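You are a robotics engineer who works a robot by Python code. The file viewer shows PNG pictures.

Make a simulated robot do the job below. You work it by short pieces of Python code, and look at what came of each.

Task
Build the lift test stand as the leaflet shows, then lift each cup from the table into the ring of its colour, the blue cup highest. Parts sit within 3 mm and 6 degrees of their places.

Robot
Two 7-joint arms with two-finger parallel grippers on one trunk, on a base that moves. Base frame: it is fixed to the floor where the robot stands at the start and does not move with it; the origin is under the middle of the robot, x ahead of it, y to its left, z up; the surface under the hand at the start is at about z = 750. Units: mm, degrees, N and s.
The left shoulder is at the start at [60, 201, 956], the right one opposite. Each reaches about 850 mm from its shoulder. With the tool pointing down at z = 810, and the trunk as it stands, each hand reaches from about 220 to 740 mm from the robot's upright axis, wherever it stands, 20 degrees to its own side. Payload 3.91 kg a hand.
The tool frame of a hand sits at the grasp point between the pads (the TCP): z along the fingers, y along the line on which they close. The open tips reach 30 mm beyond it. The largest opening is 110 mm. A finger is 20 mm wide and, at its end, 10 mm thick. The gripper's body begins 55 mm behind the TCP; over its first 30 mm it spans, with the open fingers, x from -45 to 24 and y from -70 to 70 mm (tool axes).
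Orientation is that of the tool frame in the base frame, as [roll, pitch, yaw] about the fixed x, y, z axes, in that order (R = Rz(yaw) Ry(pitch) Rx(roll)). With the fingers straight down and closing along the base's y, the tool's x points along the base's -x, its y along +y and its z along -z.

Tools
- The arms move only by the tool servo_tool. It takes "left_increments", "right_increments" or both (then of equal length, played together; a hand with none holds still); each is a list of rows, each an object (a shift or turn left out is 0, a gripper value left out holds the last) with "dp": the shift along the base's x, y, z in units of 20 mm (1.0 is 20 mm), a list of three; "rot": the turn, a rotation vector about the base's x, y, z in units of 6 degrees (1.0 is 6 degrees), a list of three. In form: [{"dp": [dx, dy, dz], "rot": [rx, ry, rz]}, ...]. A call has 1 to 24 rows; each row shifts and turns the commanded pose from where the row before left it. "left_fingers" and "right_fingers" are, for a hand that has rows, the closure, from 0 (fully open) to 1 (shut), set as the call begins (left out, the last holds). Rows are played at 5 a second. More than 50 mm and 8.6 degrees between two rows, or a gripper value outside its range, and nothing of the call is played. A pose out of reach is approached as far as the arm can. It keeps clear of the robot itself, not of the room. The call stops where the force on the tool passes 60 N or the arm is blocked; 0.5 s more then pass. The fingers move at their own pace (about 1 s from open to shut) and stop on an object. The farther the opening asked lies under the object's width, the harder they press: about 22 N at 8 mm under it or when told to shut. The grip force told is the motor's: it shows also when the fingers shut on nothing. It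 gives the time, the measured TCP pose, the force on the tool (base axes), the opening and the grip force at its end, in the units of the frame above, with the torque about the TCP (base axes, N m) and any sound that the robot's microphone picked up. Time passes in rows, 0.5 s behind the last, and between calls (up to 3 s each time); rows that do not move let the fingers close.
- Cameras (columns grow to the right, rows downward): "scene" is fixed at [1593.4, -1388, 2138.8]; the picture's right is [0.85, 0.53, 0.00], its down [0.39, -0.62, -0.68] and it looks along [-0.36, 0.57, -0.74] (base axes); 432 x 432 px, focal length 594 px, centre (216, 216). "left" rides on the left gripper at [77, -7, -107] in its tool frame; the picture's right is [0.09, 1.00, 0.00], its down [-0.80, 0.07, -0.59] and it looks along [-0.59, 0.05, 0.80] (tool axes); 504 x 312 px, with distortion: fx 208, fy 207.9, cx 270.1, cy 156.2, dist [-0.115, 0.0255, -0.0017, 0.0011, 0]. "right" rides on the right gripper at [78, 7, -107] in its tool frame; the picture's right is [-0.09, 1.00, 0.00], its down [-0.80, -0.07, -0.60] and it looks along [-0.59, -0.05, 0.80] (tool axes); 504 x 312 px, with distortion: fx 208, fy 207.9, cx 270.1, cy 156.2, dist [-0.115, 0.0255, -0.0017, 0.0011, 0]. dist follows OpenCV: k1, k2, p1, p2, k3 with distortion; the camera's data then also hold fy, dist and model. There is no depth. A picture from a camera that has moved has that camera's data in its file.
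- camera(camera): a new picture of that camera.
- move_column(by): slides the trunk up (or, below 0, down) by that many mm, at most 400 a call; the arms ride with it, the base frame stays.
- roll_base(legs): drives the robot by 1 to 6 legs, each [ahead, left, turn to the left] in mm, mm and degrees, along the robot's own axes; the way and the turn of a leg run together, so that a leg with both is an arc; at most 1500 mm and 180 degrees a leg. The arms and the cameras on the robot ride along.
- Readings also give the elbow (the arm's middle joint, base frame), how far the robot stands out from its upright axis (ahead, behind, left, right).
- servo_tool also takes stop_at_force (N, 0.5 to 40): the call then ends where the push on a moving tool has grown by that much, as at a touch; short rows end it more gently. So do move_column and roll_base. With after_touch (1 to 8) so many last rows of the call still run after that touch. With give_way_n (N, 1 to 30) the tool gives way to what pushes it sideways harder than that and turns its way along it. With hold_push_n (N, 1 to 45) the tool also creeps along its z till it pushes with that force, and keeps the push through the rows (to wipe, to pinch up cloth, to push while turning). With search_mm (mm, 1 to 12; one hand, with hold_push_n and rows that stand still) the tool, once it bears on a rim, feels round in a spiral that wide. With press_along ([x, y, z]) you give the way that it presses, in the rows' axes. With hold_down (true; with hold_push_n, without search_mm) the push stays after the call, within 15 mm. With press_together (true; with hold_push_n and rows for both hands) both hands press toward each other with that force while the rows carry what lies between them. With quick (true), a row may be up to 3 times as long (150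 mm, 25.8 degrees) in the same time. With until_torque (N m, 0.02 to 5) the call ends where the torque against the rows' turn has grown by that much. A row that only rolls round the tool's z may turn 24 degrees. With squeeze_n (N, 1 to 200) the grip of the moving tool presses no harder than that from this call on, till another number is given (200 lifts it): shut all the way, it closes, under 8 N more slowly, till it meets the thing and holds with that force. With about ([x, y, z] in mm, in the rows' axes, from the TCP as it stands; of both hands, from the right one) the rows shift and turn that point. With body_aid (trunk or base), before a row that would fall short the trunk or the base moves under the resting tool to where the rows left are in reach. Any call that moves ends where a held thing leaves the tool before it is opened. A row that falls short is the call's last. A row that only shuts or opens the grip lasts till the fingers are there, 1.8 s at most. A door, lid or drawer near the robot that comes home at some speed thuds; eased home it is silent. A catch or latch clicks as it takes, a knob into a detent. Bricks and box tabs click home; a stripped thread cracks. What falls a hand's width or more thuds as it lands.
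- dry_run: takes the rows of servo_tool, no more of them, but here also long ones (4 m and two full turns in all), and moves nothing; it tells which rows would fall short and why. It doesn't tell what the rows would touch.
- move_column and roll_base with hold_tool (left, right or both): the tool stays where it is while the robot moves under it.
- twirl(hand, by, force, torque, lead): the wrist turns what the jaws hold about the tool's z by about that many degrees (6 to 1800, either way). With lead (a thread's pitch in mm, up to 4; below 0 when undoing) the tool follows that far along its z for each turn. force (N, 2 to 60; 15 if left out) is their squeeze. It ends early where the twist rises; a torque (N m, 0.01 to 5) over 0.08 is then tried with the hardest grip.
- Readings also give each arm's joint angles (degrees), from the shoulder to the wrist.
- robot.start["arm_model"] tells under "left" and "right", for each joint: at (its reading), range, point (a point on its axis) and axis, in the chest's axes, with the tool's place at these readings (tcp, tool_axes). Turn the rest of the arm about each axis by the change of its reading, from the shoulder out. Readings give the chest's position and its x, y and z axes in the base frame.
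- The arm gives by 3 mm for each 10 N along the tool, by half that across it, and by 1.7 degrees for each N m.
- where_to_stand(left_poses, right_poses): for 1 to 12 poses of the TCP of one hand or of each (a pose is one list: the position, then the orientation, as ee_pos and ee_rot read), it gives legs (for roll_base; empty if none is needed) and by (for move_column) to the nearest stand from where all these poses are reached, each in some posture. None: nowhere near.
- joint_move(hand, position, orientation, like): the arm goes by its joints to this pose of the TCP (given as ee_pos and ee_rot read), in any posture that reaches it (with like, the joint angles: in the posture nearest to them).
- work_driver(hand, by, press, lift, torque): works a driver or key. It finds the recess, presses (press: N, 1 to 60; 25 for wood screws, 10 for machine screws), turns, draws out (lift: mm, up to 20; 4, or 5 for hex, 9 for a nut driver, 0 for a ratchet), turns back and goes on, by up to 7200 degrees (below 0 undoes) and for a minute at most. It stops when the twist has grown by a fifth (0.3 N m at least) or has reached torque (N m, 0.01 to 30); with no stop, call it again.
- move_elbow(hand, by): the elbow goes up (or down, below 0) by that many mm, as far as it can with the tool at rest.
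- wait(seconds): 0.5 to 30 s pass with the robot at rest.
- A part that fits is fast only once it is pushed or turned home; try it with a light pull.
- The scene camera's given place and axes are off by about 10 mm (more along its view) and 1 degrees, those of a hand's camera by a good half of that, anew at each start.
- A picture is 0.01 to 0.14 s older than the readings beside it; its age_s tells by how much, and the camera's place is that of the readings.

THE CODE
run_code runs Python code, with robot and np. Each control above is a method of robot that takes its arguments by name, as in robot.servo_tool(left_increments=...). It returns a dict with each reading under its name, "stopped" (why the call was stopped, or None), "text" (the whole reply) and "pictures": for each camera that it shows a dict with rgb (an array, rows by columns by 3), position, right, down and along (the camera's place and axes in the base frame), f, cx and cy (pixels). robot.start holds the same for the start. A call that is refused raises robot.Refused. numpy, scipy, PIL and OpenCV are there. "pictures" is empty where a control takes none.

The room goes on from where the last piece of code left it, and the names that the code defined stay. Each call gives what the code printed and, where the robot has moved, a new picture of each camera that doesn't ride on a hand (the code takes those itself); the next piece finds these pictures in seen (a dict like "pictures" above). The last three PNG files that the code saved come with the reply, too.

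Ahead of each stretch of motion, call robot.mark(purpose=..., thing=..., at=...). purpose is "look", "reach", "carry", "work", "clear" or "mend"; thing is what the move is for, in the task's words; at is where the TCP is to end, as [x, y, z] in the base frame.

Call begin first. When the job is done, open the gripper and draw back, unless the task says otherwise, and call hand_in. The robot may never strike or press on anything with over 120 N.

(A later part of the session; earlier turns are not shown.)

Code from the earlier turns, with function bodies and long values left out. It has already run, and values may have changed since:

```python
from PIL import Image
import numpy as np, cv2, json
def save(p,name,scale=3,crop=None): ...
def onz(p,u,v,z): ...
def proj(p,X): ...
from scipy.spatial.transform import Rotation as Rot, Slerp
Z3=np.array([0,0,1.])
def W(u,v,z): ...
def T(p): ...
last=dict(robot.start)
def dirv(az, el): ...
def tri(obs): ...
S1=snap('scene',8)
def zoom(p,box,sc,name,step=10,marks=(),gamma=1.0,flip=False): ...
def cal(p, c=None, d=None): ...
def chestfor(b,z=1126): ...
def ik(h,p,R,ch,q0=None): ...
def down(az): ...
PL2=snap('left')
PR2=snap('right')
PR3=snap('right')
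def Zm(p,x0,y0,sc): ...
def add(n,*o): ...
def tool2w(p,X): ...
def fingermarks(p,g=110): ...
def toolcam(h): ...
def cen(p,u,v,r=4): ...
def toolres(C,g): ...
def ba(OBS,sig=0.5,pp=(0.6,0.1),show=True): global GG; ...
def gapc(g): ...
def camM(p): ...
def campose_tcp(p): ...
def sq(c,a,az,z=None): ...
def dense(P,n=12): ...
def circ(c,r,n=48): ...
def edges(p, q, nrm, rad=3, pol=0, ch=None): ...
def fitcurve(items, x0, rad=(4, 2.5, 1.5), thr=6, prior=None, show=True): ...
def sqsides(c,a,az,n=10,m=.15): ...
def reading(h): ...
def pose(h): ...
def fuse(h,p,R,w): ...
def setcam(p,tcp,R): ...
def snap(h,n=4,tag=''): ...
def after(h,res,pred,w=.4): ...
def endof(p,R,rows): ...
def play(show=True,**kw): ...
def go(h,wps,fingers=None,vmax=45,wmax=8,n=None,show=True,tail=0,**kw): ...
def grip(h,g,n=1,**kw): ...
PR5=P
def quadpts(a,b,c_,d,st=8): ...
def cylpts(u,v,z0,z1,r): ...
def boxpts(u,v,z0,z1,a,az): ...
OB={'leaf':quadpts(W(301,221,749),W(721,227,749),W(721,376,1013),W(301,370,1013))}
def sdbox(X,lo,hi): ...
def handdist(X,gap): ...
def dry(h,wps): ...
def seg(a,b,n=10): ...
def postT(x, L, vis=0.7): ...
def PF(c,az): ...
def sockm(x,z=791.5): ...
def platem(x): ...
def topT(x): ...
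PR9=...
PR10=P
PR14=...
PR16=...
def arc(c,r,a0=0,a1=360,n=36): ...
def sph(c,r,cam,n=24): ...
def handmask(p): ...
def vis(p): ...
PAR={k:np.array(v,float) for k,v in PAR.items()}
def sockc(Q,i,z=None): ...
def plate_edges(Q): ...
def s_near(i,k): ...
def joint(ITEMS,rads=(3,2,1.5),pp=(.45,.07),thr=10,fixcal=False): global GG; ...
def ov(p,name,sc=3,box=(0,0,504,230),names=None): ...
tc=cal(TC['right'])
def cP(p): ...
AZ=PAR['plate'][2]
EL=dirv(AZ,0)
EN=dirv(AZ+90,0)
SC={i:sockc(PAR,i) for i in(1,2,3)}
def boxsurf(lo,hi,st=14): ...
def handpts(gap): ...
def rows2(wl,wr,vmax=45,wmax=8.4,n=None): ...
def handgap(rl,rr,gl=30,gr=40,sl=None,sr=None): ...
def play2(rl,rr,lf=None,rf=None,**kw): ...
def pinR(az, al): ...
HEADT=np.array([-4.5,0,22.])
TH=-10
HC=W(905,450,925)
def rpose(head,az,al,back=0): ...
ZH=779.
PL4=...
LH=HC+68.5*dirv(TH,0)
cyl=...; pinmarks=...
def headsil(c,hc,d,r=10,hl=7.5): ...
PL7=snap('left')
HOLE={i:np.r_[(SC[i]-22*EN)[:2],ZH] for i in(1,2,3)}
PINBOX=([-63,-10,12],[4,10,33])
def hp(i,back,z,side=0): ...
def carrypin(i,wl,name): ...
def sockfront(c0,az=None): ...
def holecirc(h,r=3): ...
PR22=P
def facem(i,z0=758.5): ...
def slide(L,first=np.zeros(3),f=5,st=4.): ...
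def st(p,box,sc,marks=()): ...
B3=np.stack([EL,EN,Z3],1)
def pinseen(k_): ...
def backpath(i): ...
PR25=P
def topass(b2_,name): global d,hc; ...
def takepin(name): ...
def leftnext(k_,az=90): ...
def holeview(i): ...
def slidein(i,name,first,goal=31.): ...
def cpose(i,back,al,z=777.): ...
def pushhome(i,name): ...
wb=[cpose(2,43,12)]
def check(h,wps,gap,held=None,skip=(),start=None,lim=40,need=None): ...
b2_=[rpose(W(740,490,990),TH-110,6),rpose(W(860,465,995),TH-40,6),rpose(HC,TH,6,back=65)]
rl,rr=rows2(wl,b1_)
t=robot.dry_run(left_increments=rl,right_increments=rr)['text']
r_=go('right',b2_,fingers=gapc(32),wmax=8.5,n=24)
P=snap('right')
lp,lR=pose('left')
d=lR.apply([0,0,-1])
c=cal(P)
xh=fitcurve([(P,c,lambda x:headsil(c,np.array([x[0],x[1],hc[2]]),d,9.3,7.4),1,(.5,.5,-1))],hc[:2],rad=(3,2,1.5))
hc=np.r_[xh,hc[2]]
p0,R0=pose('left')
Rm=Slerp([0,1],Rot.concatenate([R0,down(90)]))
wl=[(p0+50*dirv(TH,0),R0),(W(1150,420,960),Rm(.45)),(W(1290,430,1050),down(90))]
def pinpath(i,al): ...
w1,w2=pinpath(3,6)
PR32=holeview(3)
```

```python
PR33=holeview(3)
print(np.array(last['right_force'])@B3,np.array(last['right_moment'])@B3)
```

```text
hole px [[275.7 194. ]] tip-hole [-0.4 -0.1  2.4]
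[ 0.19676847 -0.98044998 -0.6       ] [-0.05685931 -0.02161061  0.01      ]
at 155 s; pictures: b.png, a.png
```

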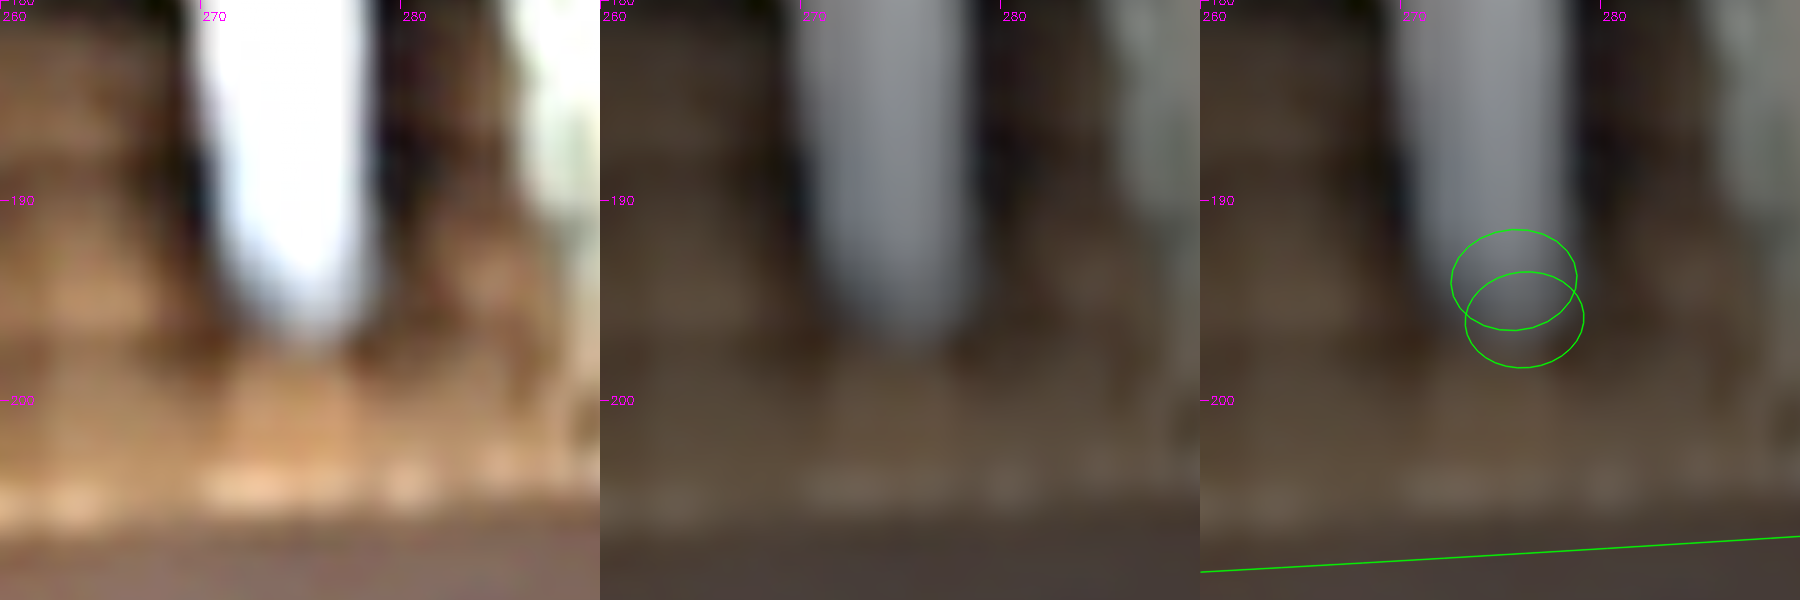

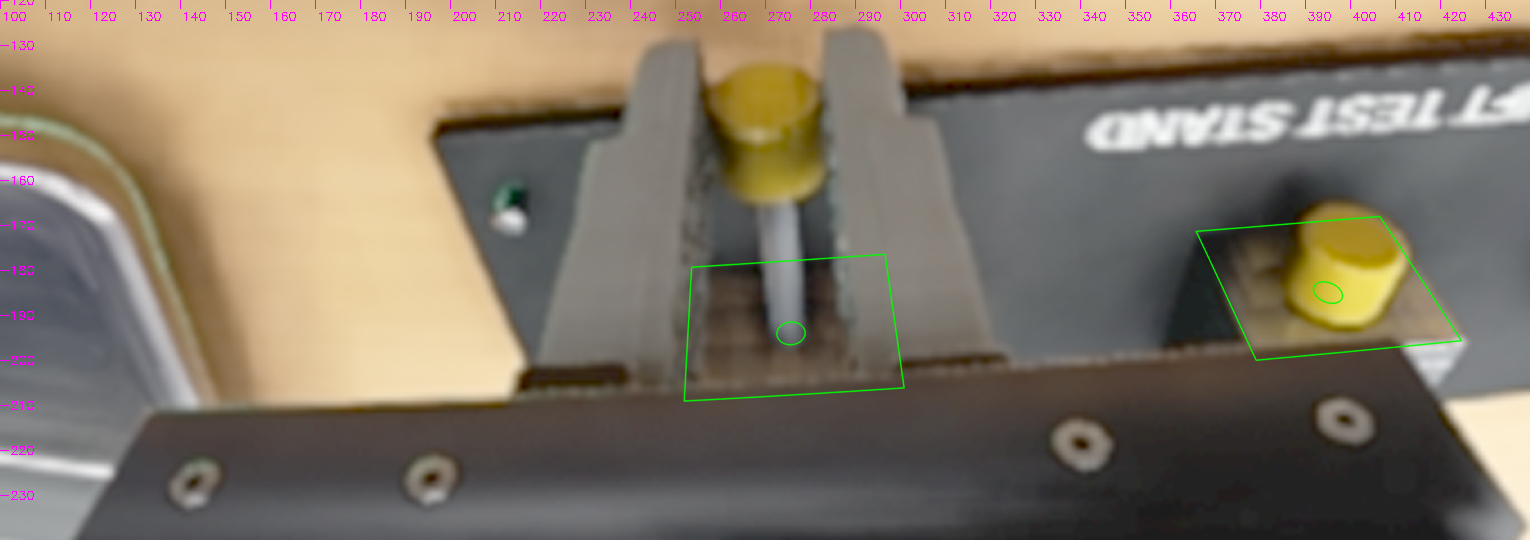

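```python
p0,R0=pose('right');L=-(31+(p0+R0.apply(HEADT)-HOLE[3])@EN)
rows=[{'dp':((-.5*EN-1.3*Z3-.2*EL)/20).tolist()},{'dp':(EN*1.5/20).tolist()},{'dp':(EN*2.5/20).tolist()}]+[{'dp':(EN*(L-3.5)/6/20).tolist()}]*6
r_=play(right_increments=rows,stop_at_force=6)
print('aim',round(L,1),'went',((reading('right')[0]-p0)@B3).round(1),'force',(np.array(r_['right_force'])@B3).round(1))
assert not last['stopped']
wb=[cpose(3,43,12)]
robot.mark(purpose='clear',thing='third pin',at=wb[0][0].tolist())
r_=grip('right',29,show=False);assert r_['right_finger_gap']>26
r_=go('right',wb,vmax=12,wmax=3);assert not r_['stopped']
P=snap('right');c=cal(P);zoom(P,(205,105,340,215),9,'c.png',gamma=.5,marks=[proj(c,facem(3))]+pinmarks(c,HOLE[3]-29*EN,EN)[:2])
PR34=pushhome(3,'third pin, pushed home')
```

```text
off [0.4 0.1 1. ]t 156.8 stopped: None
  right [1050.9, -80.5, 802.5] [-180.0, 6.1, -101.4] uvz [691.  540.  802.5] F [1.1, -0.2, 0.7] M [-0.01, -0.04, -0.02] gap 18.7 g 22.1 
    q [6.0, 55.4, -46.0, 112.1, 47.3, 21.7, 94.6] elb [ 810.  514. 1294.]
  | right joints allow a turn about the tool's z of: [90.0, -360.0]
  | stops so far: 1
aim 26.6 went [ 0.2 26.7 -0.3] force [1.1 0.  0.7]
  off [1.  1.2 0.1]t 158.8 stopped: None
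  right [1047.6, -100.3, 804.4] [-179.7, 11.8, -101.3] uvz [694.5 520.2 804.4] F [-0.5, 0.7, 0.5] M [0.01, 0.0, 0.02] gap 28.9 g 0.1 
    q [-1.6, 62.8, -53.5, 105.8, 43.1, 32.1, 105.5] elb [ 859.  496. 1275.]
  | right joints allow a turn about the tool's z of: [80.0, -360.0]
  | stops so far: 1
clearance {('s3', 'fing'): (12, [690.0, 547.0, 803.0]), ('post3', 'body'): (17, [690.0, 547.0, 803.0]), ('post3', 'fing'): (23, [690.0, 547.0, 803.0])}
  off [-2.1 -3.2  0.6]t 162.1 stopped: stopped in row 10 (right hand): the force on the tool changed by as much as was asked; the commanded pose now lies on the row's line, as far along as the tool got
  right [1050.2, -76.5, 803.4] [-179.9, 16.3, -101.3] uvz [689.  543.5 803.4] F [0.0, -2.8, 0.6] M [-0.05, -0.01, -0.02] gap 3.1 g 0.0 
    q [-2.2, 64.9, -55.9, 106.7, 41.0, 33.7, 106.8] elb [ 866.  486. 1263.]
  | right joints allow a turn about the tool's z of: [80.0, -360.0]
  | stops so far: 1
  | stopped in row 10 (right hand): the force on the tool changed by as much as was asked; the commanded pose now lies on the row's line, as far along as the tool got
corner [ -1.4 -15.8  -1.6] force [ 0.6 -2.7  0.6]
at 162 s; pictures: scene, c.png, a.png
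```

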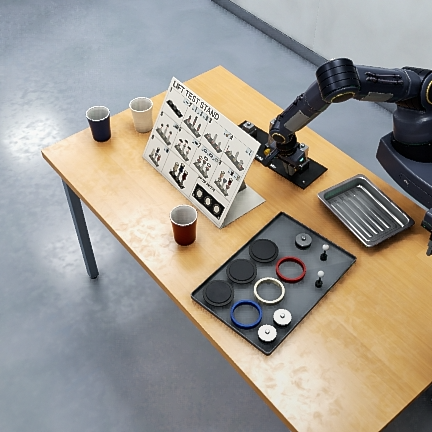

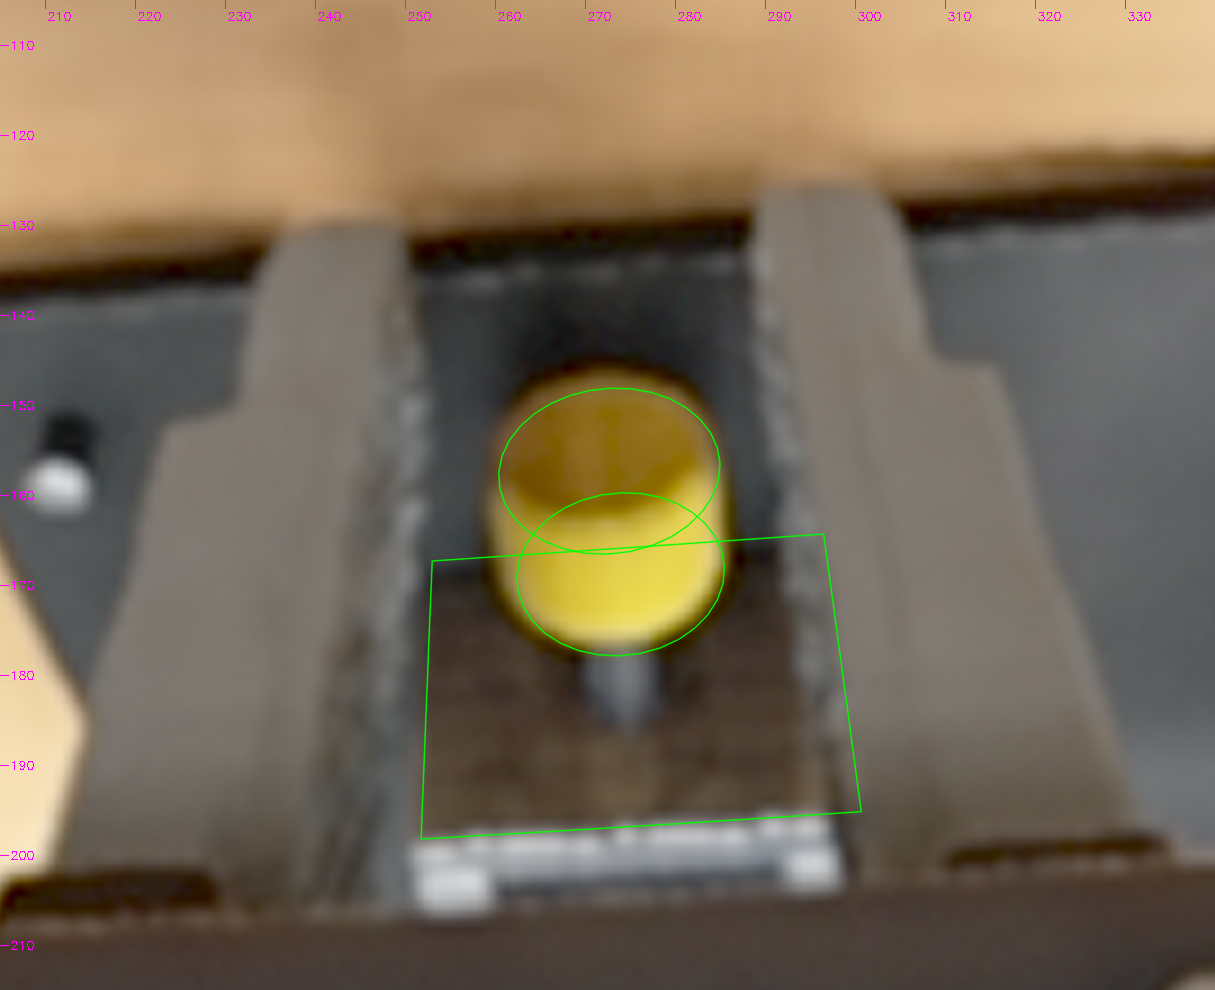

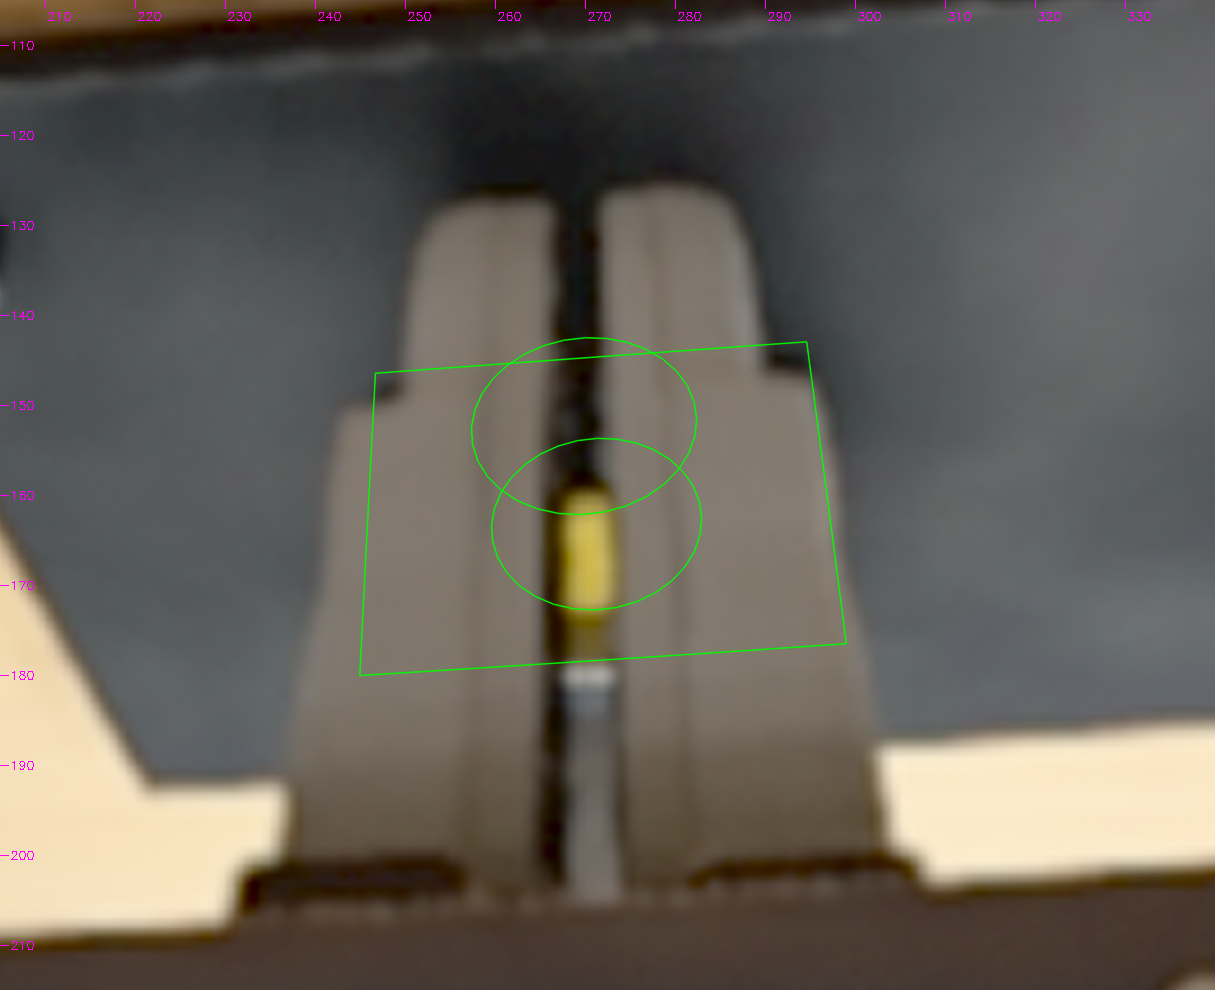

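```python
OB['pin3']=cylpts(*T(HOLE[3]-8*EN)[:2],769,789,9)
def blob(p,u,v,r=4):
    g=p['rgb'].astype(float).mean(2);u0,v0=int(round(u)),int(round(v));w=g[v0-r:v0+r+1,u0-r:u0+r+1];w=np.clip(w-(w.max()+np.median(w))/2,0,None)
    yy,xx=np.mgrid[-r:r+1,-r:r+1];return u0+(w*xx).sum()/w.sum(),v0+(w*yy).sum()/w.sum()
def tr(lst):
    X,e=tri([(cP(p),*blob(p,u,v)) for p,u,v in lst]);print(T(X).round(1),((X-SC[2])@B3).round(1),e);return X
HL=tr([(PR22,333.8,167.8),(PR25,281.6,117.9),(PR16,229,142),(PR3,74.2,65.1)])
HR=tr([(PR32,215.5,174),(PR33,213.3,168),(PR3,205.5,18),(PR2,231,118.9),(PR9,106.7,188),(PR22,17.5,185.3),(PL2,93.4,74)])
def mk(c0,rf=9.5,zt=768): return [circ(W(*c0[:2],752),rf),circ(W(*c0[:2],zt),rf)]
c=cal(PL4)
xf=fitcurve([(PL4,c,lambda x:[arc(W(x[0],x[1],x[3]),x[2],150,390,20)],-1),(PR14,cP(PR14),lambda x:[arc(W(x[0],x[1],x[3]),x[2],150,220,8)],-1)],[*PAR['b2'][:2],9.5,768],rad=(2,1.5),prior=[.5,.5,2,3],thr=3)
ims=[zoom(p,box,12,None,gamma=.45,marks=[proj(cP(p),L) for L in mk(PAR[k_])]+[proj(cP(p),sph(W(*PAR[k_]),9,cP(p)))]) for p,box,k_ in((PL4,(258,100,298,160),'b2'),(PR5,(395,65,455,125),'b1'),(PR10,(338,132,378,192),'b2'))]
Image.fromarray(np.hstack(ims)).save('a.png')
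```

```text
[405.1 510.5 769.9] [-172.1  -49.   -24.5] [3.3, 1.7, 3.6, 4.4]
[744.8 557.2 769.2] [170.9 -50.1 -25.2] [1.8, 1.7, 2.1, 8.2, 1.6, 2.0, 2.6]
fit [1058.71  316.3    10.57  763.95] n [16, 4] med 0.21
at 162 s; pictures: a.png
```

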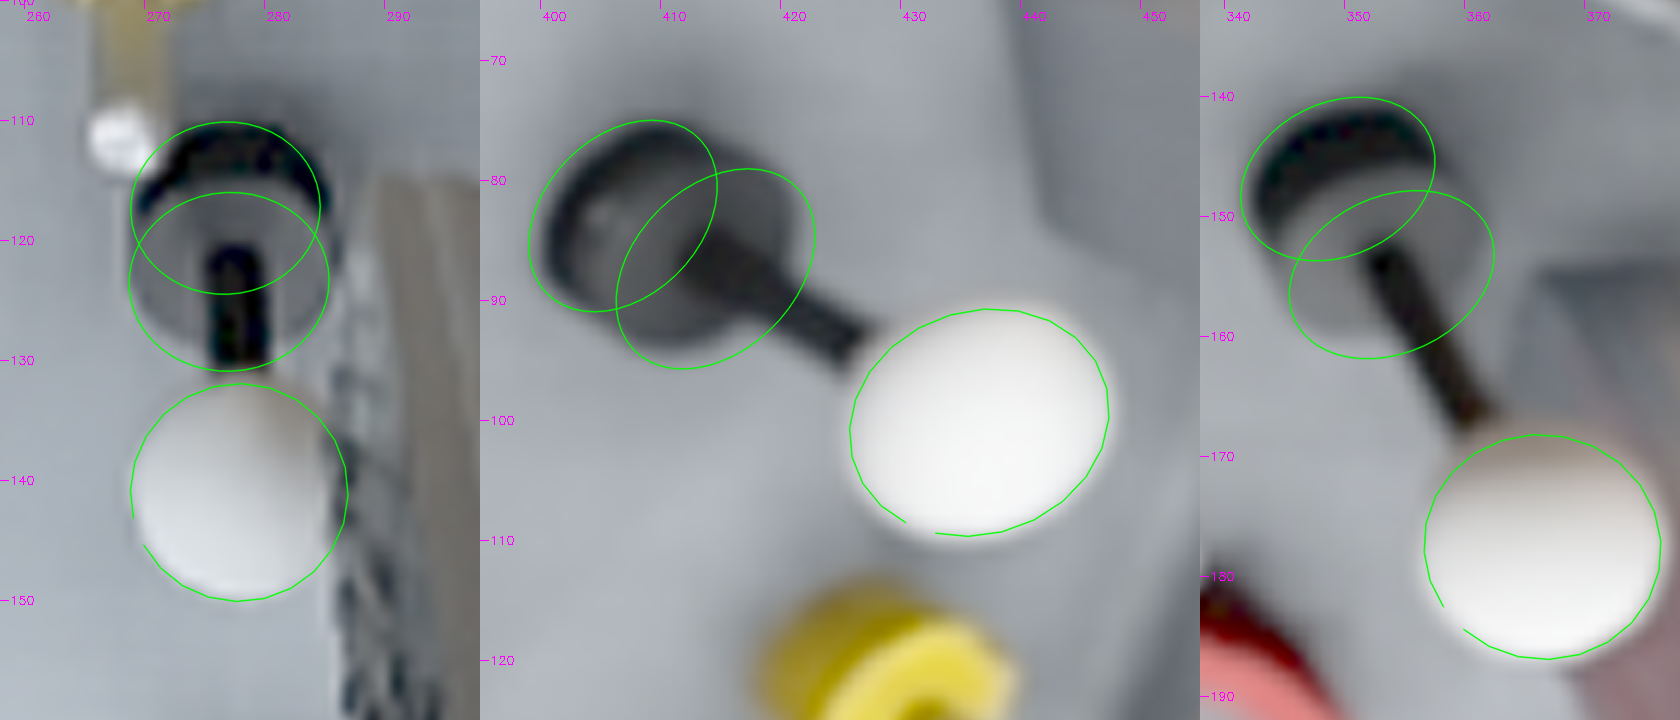

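```python
def tr2(lst):
    X,e=tri([(cP(p),u,v) for p,u,v in lst]);print(T(X).round(1),((X-SC[2])@B3).round(1),e);return X
HL=tr2([(PR22,333.8,167.8),(PR25,281.6,117.9),(PR16,229,142.3),(PR3,74.2,65.1),(PR2,122.2,145.8)])
HR=tr2([(PR32,215.6,174),(PR33,213.3,168.3),(PR3,205.5,18),(PR2,231,118.9),(PR9,106.7,188),(PR22,17.5,185.3),(PL2,93.4,74),(S1,303,181.2)])
Sn=snap('scene',8);Image.fromarray(np.hstack([zoom(p,(235,110,335,195),7,None,gamma=.6,marks=[proj(cP(S1),L) for L in plate_edges(PAR)]) for p in(S1,Sn)])).save('a.png')
```

```text
[406.8 511.6 766.8] [-170.2  -48.1  -27.6] [0.5, 0.3, 0.7, 0.5, 0.4]
[743.9 558.6 766.7] [170.2 -48.5 -27.7] [0.2, 0.9, 0.6, 0.6, 2.0, 1.5, 0.8, 1.5]
at 162 s; pictures: a.png
```

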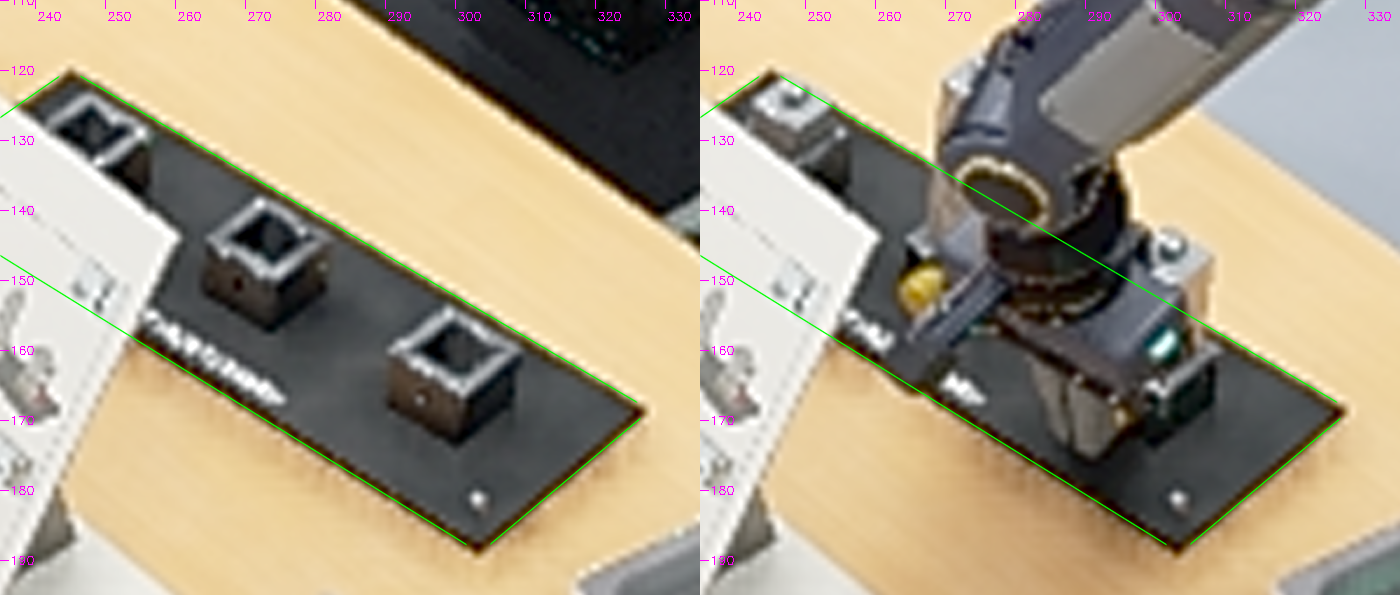

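```python
b=PAR['b1']
wps=[rpose(hp(3,44,806),AZ+90,11),(W(725,505,880),down(-58)),(W(880,450,890),down(-5)),(W(b[0],b[1],862),down(40))]
check('right',wps,20,lim=30,need=4)
assert dry('right',wps)
robot.mark(purpose='reach',thing='first ball marker',at=W(b[0],b[1],786.5).tolist())
go('right',wps,wmax=8.4,fingers=gapc(34))
def seemarker(k_):
    P=snap('right',8);c=cal(P);b=PAR[k_]
    x=fitcurve([(P,c,lambda x:[sph(W(x[0],x[1],805.7),x[2],c)],1,(0,0,1))],[b[0],b[1],9],rad=(4,2,1.5))
    zoom(P,(225,70,315,160),10,'a.png',gamma=.5,marks=[proj(c,L) for L in mk(x,10,764)]+[proj(c,sph(W(x[0],x[1],805.7),x[2],c))]);return P,x
PR35,x=seemarker('b1')
```

```text
clearance {('pin3', 'fing'): (3, [689.0, 543.0, 803.0]), ('s3', 'fing'): (16, [689.0, 543.0, 803.0]), ('b1', 'fing'): (17, [1000.0, 394.0, 862.0]), ('post3', 'body'): (19, [689.0, 543.0, 803.0]), ('post3', 'fing'): (27, [689.0, 543.0, 803.0])}
Traceback (most recent call last):
  File "code69", line 4, in <module>
    check('right',wps,20,lim=30,need=4)
    ~~~~~^^^^^^^^^^^^^^^^^^^^^^^^^^^^^^
  File "code61", line 14, in check
    if need is not None: assert min(v[0] for v in best.values())>=need,'too close'
                                ^^^^^^^^^^^^^^^^^^^^^^^^^^^^^^^^^^^^^^
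AssertionError: too close
at 162 s; pictures: none, as the robot has not moved
```

```python
check('right',wps,20,lim=30,need=10,skip=('pin3',))
assert dry('right',wps)
robot.mark(purpose='reach',thing='first ball marker',at=W(b[0],b[1],786.5).tolist())
go('right',wps,wmax=8.4,fingers=gapc(34))
def seemarker(k_):
    P=snap('right',8);c=cal(P);b=PAR[k_]
    x=fitcurve([(P,c,lambda x:[sph(W(x[0],x[1],805.7),x[2],c)],1,(0,0,1))],[b[0],b[1],9],rad=(4,2,1.5))
    zoom(P,(225,70,315,160),10,'a.png',gamma=.5,marks=[proj(c,L) for L in mk(x,10,764)]+[proj(c,sph(W(x[0],x[1],805.7),x[2],c))]);return P,x
PR35,x=seemarker('b1')
```

```text
clearance {('s3', 'fing'): (16, [689.0, 543.0, 803.0]), ('b1', 'fing'): (17, [1000.0, 394.0, 862.0]), ('post3', 'body'): (19, [689.0, 543.0, 803.0]), ('post3', 'fing'): (27, [689.0, 543.0, 803.0])}
dry: every row is in reach
  off [ 1.5  0.1 -0.6]t 166.5 stopped: None
  right [1295.2, -320.2, 861.4] [-180.0, 0.4, 20.4] uvz [1000.9  394.8  861.4] F [0.7, 0.7, 0.3] M [0.01, 0.03, -0.02] gap 34.4 g 0.1 
    q [-31.9, 58.9, -28.8, 101.7, 10.1, 28.5, 55.7] elb [ 986.  546. 1338.]
  | right joints allow a turn about the tool's z of: [160.0, -290.0]
  | stops so far: 1
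fit [1000.38  394.72    9.44] n [10] med 0.03
at 167 s; pictures: scene, a.png
```

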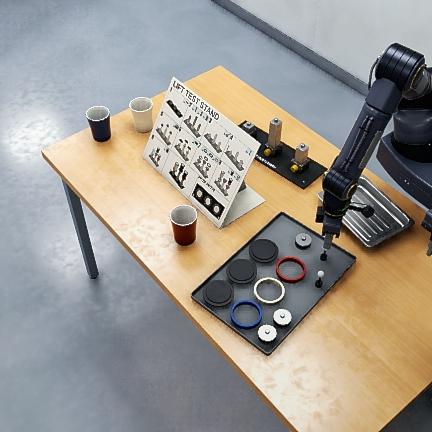

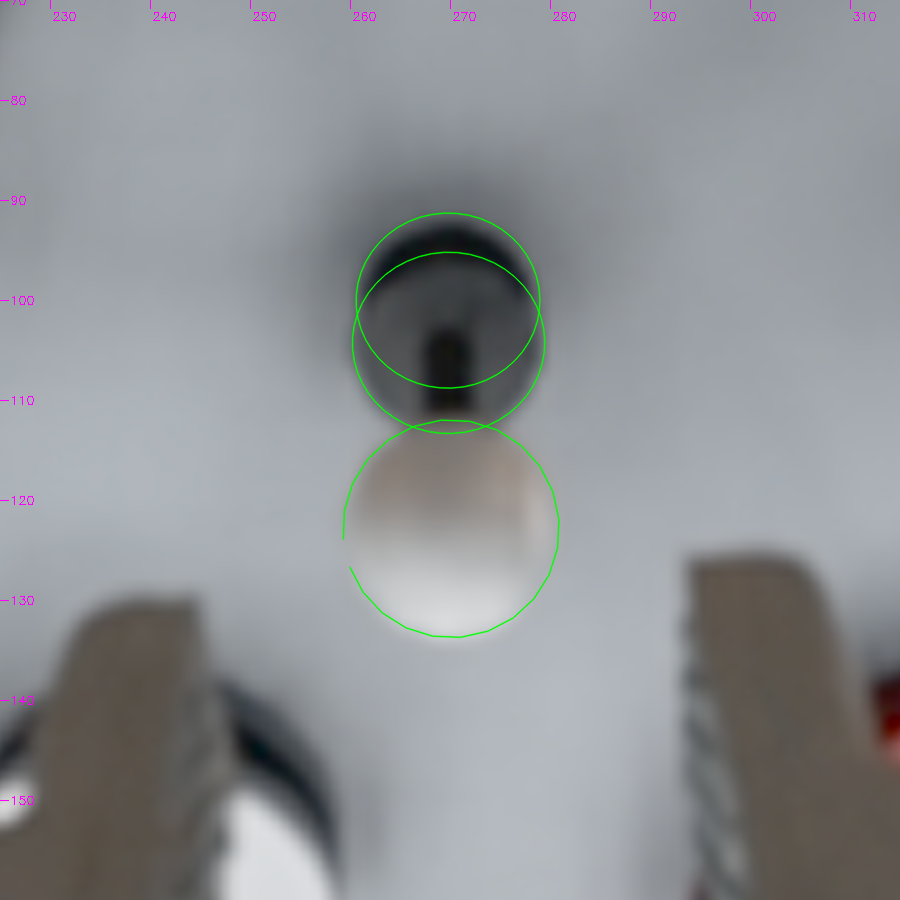

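```python
go('right',[(W(1000,394.4,786.5),down(40))],vmax=25)
r_=grip('right',0)
P=snap('right',8);PR36=P
def mkT(x,rf=9.3): return [circ([x[0],x[1],34],rf),circ([x[0],x[1],22],rf),sph(np.array([x[0],x[1],-19.]),9,tc)]
zoom(P,(230,105,310,210),10,'a.png',gamma=.5,marks=[proj(tc,L) for L in mkT([0,0])])
```

```text
off [-0.5 -0.4  0. ]t 167.9 stopped: None
  right [1293.7, -320.7, 786.5] [-179.9, 0.3, 20.4] uvz [999.7 393.8 786.5] F [-0.1, 0.9, 0.4] M [0.02, 0.0, -0.02] gap 34.4 g 0.1 
    q [-25.9, 69.6, -25.3, 97.6, 11.6, 20.7, 54.3] elb [ 993.  509. 1285.]
  | right joints allow a turn about the tool's z of: [160.0, -290.0]
  | stops so far: 1
  off [-0.5 -0.1 -0.2]t 168.6 stopped: None
  right [1293.6, -320.5, 786.3] [-179.9, 0.3, 20.4] uvz [999.5 394.  786.3] F [-0.2, 0.9, 0.4] M [0.0, -0.01, 0.01] gap 19.3 g 21.5 
    q [-25.9, 69.6, -25.3, 97.5, 11.6, 20.7, 54.3] elb [ 993.  509. 1285.]
  | right joints allow a turn about the tool's z of: [160.0, -290.0]
  | stops so far: 1
at 169 s; pictures: scene, a.png
```

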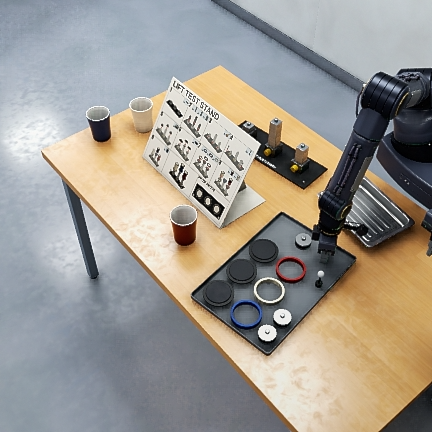

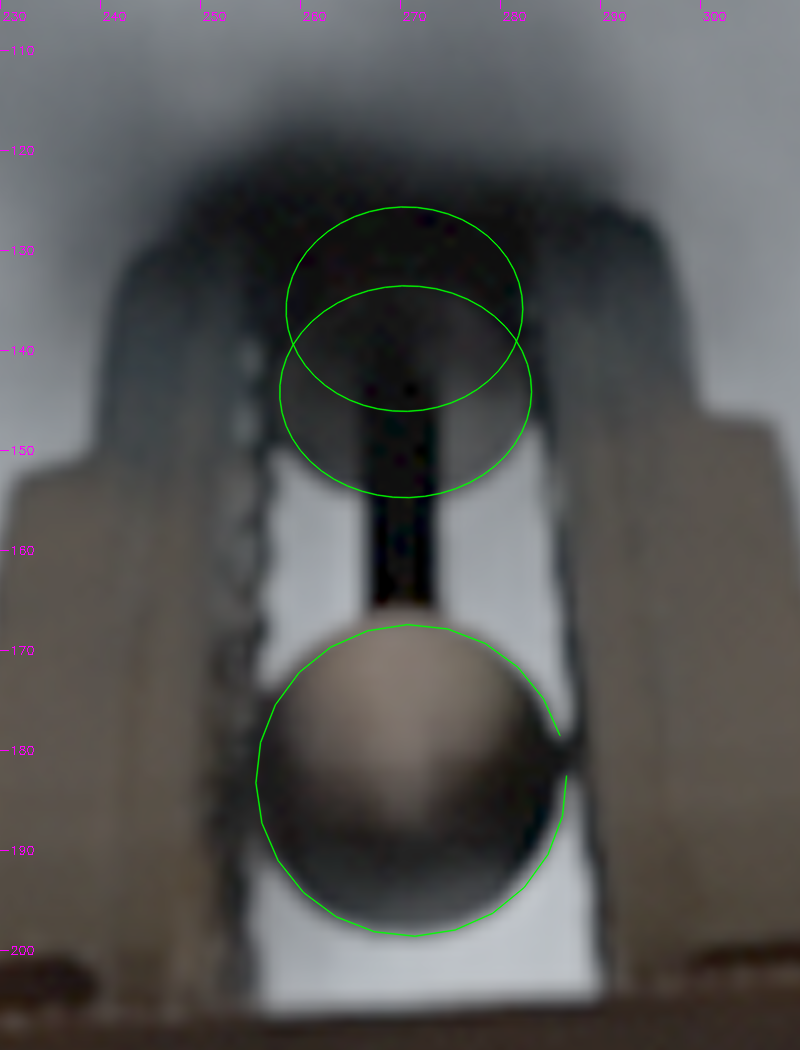

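```python
del OB['b1']
p0,R0=pose('right');q=T(HL)
wps=[(p0+[0,0,60],R0),(W(800,470,870),down(40)),(W(560,490,862),down(40)),(W(450,495,852),down(40)),(W(q[0],q[1],836),down(40))]
check('right',wps,19,held=([-10,-10,-28],[10,10,35]),need=15)
assert dry('right',wps)
robot.mark(purpose='carry',thing='first ball marker',at=W(q[0],q[1],793).tolist())
go('right',wps)
P=snap('right',12);PR37=P;c=cal(P)
zoom(P,(240,100,300,205),12,'a.png',gamma=.5,marks=[proj(tc,L) for L in mkT([0,0],9.7)]+[proj(c,circ(HL,2.7))]);save(P,'b.png',2.5)
```

```text
clearance {('post2', 'body'): (24, [580.0, 488.0, 863.0]), ('s1', 'held'): (28, [421.0, 506.0, 841.0]), ('s1', 'fing'): (30, [421.0, 506.0, 841.0]), ('b2', 'body'): (30, [1000.0, 394.0, 786.0]), ('post1', 'fing'): (30, [434.0, 501.0, 846.0]), ('pin1', 'held'): (31, [434.0, 501.0, 846.0]), ('post1', 'held'): (35, [434.0, 501.0, 846.0]), ('pin1', 'fing'): (35, [434.0, 501.0, 846.0]), ('leaf', 'body'): (38, [698.0, 479.0, 867.0])}
dry: every row is in reach
  off [ 1.8  0.8 -0.6]t 173.1 stopped: None
  right [775.1, -12.2, 835.4] [180.0, 0.1, 20.8] uvz [408.2 513.  835.4] F [-0.1, 0.3, 0.2] M [-0.01, 0.02, 0.02] gap 19.2 g 22.6 
    q [53.3, 54.9, -15.6, 56.0, 4.0, 52.3, -12.8] elb [ 628.  628. 1234.]
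  | right joints allow a turn about the tool's z of: [200.0, -180.0]
  | stops so far: 1
at 173 s; pictures: scene, a.png, b.png
```

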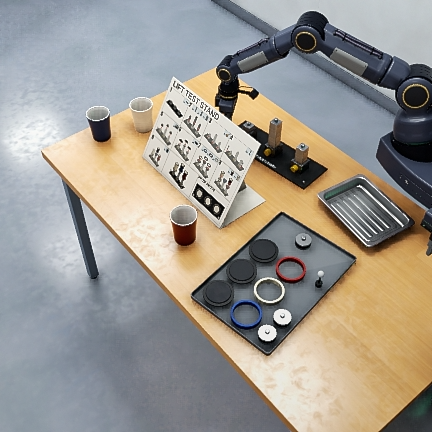

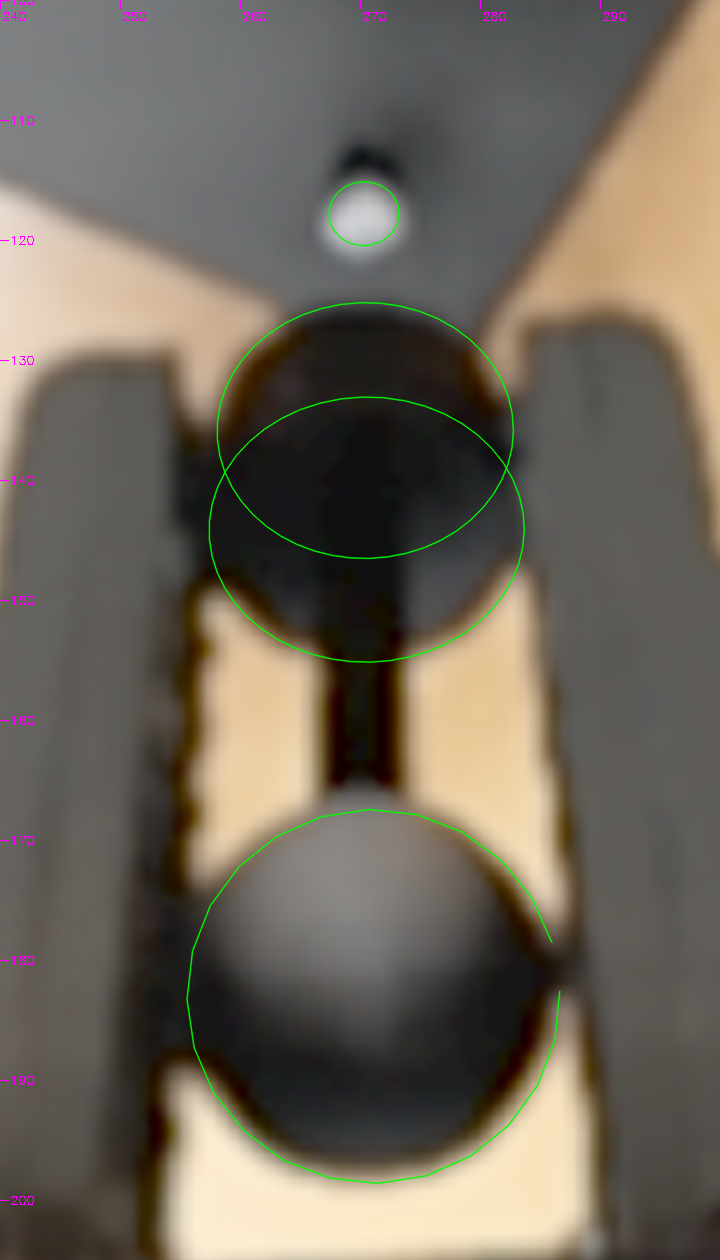

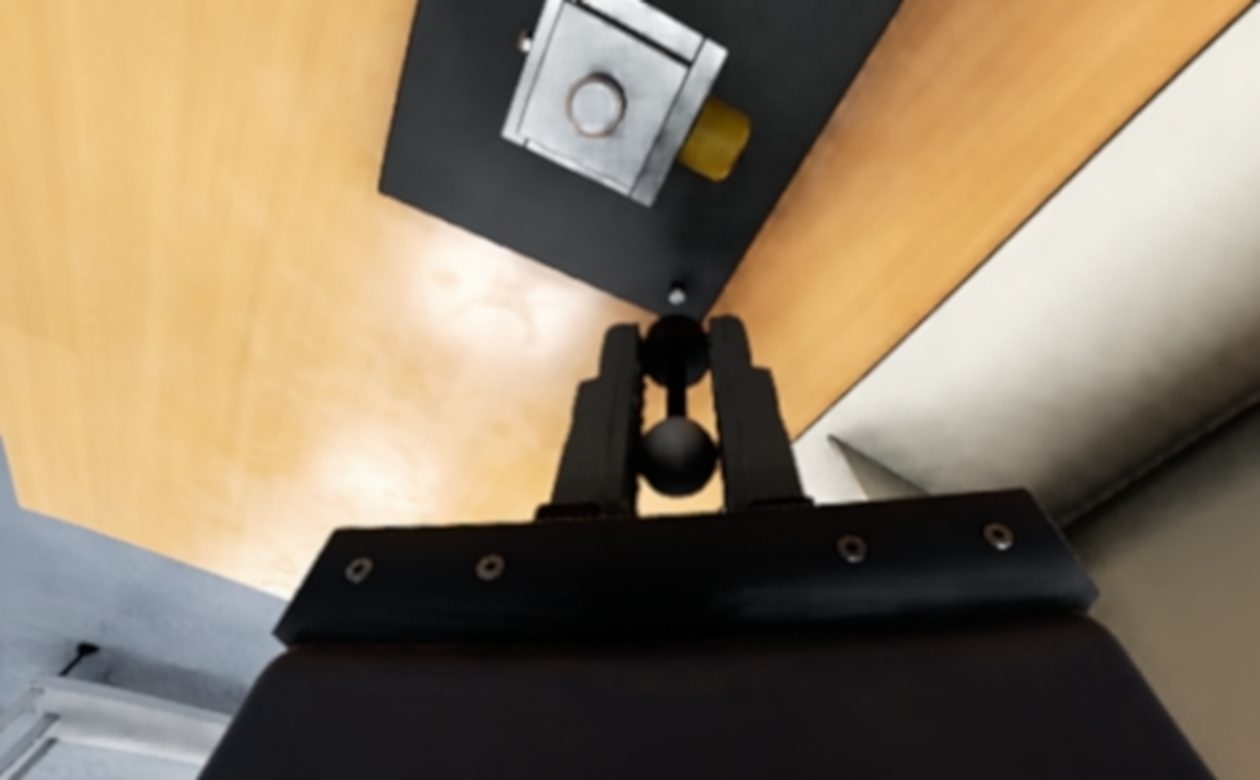

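```python
def lower(dxy,free,slow,f=5,R=None):
    # quick through the free air, then gently with a force stop
    p0,R0=pose('right');R=R or R0
    r_=go('right',[(p0+[dxy[0],dxy[1],-free],R)],vmax=20)
    return r_
def seat(L,dxy=(0,0),f=5,st=3.):
    n=int(np.ceil(L/st));rows=[{'dp':[0,0,-L/n/20]} for i in range(n)];rows[0]['dp']=[dxy[0]/20,dxy[1]/20,-L/n/40]
    return play(right_increments=rows,stop_at_force=f)
sp=onz(c,270.2,118.3,766.7);ft=tool2w(P,[.1,-.3,34]);d=sp-ft;print(d)
r_=seat(50,d[:2],st=4.5)
P=snap('right',8);PR38=P;print(T(tool2w(P,[.1,-.3,34])),T(sp));save(P,'b.png',2.5)
```

```text
[ -1.36388065  -0.81360657 -34.97366914]
  off [-0.2 -0.9 13.5]t 175.8 stopped: stopped in row 11 (right hand): the force on the tool changed by as much as was asked; the commanded pose now lies on the row's line, as far along as the tool got
  right [772.6, -14.3, 801.3] [179.9, 0.0, 20.8] uvz [406.5 510.2 801.3] F [0.6, -0.3, 1.3] M [0.0, -0.04, 0.0] gap 19.2 g 22.4 
    q [54.5, 59.9, -15.1, 52.2, 4.4, 51.1, -12.8] elb [ 622.  624. 1204.]
  | right joints allow a turn about the tool's z of: [200.0, -180.0]
  | stops so far: 1
  | stopped in row 11 (right hand): the force on the tool changed by as much as was asked; the commanded pose now lies on the row's line, as far along as the tool got
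[406.08454892 510.29481372 766.94351568] [406.24452668 511.39237944 766.7       ]
at 176 s; pictures: scene, b.png
```

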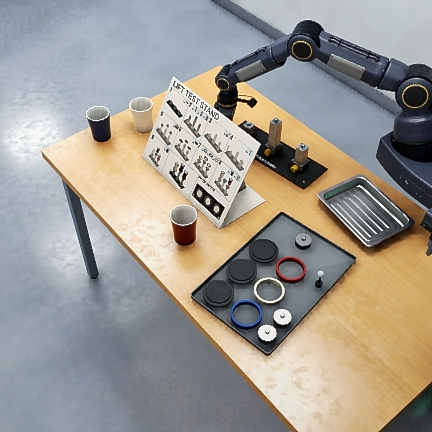

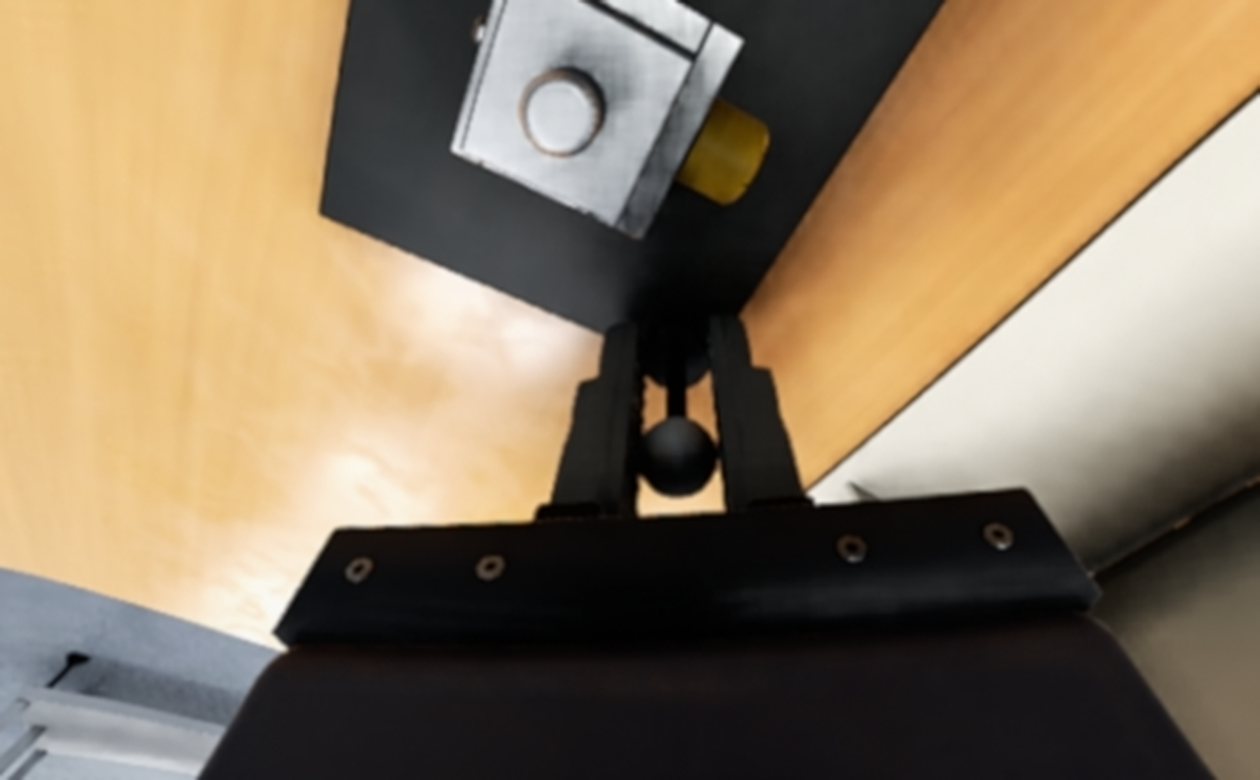

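```python
robot.mark(purpose='work',thing='first ball marker onto its stud',at=(pose('right')[0]-8*Z3).tolist())
r_=play(right_increments=[{'dp':[0,0,0]}]*2,hold_push_n=8,search_mm=3)
P=snap('right',8);PR39=P;print(T(tool2w(P,[.1,-.3,34])),T(sp))
zoom(P,(240,100,300,205),12,'a.png',gamma=.5,marks=[proj(tc,L) for L in mkT([0,0],9.7)])
```

```text
off [ 1.1  0.9 -7.6]t 179.2 stopped: stopped in row 2 (right hand): it sank and bears again, or is held from two sides; the commanded pose is now the measured one
  right [773.3, -13.5, 793.3] [180.0, 0.1, 20.8] uvz [406.9 511.2 793.3] F [2.1, 1.1, 1.9] M [0.01, 0.03, -0.01] gap 19.2 g 22.3 
    q [54.7, 60.7, -15.0, 52.1, 4.4, 50.3, -12.9] elb [ 620.  623. 1199.]
  | right joints allow a turn about the tool's z of: [200.0, -180.0]
  | the right tool went since the first touch: [1.1, 0.2, -7.9]
  | heard: snap
  | stops so far: 1
  | stopped in row 2 (right hand): it sank and bears again, or is held from two sides; the commanded pose is now the measured one
[406.79764459 511.27808186 759.00468792] [406.24452668 511.39237944 766.7       ]
at 179 s; pictures: scene, a.png
```

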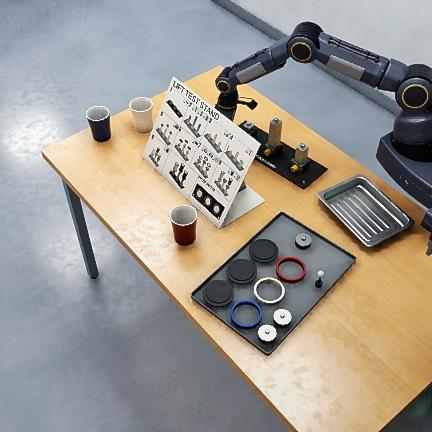

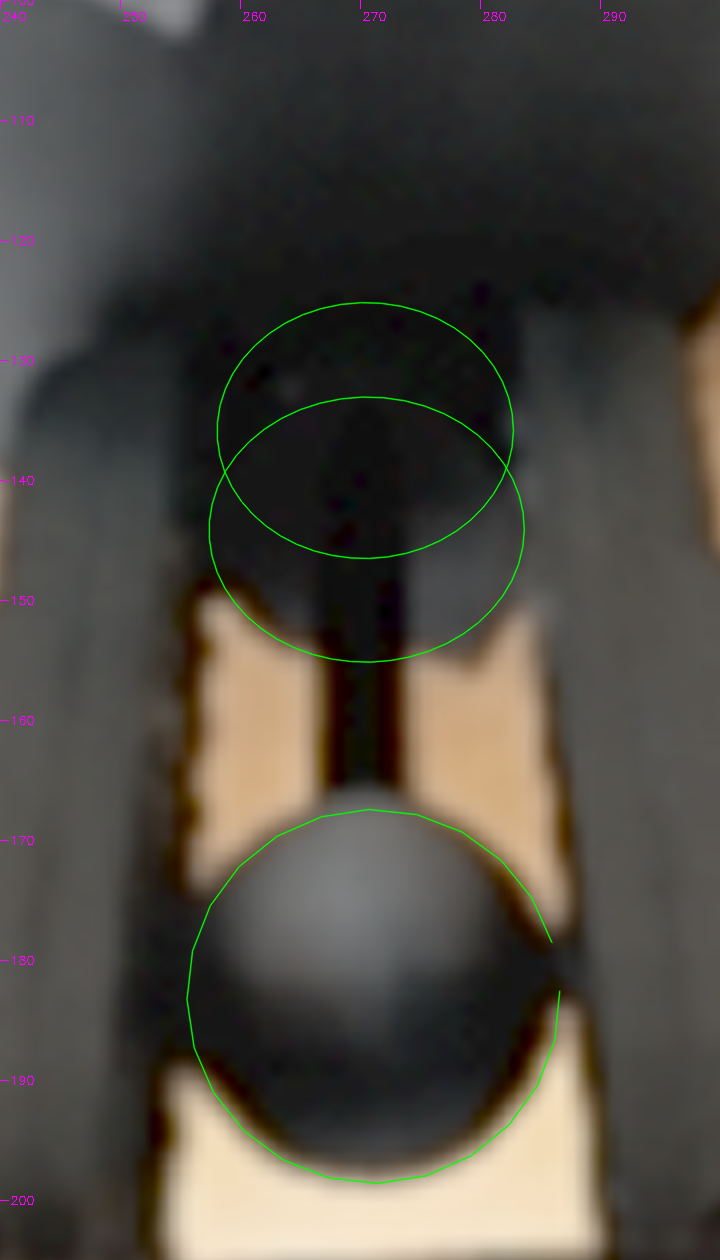

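```python
def facep(i): F=PF(SC[i],AZ);return dense(np.array([F(-22,-22),F(22,-22),F(22,22),F(-22,22),F(-22,-22)]))
def pinm(c,i,g=0): 
    h=HOLE[i]+.5*Z3-g*EN;return [proj(c,cyl(h,EN,r,t)) for r,t in((9.7,0),(9.7,-15),(2.5,50))]
ims=[]
for p,box in((PR37,(190,0,310,90)),(PR39,(175,0,315,105))):
    c=cal(p);ims.append(zoom(p,box,1300/(box[2]-box[0]),None,gamma=.55,marks=pinm(c,1)+[proj(c,facep(1))]))
Image.fromarray(ims[0]).save('a.png');Image.fromarray(ims[1]).save('b.png')
c=cal(PL7);zoom(PL7,(335,115,405,150),18,'c.png',gamma=.6,marks=[proj(c,circ(W(*PAR['p1'],z),r)) for z,r in((752,9.7),(767.3,9.7),(817,2.5))])
```

```text
at 179 s; pictures: a.png, b.png, c.png
```

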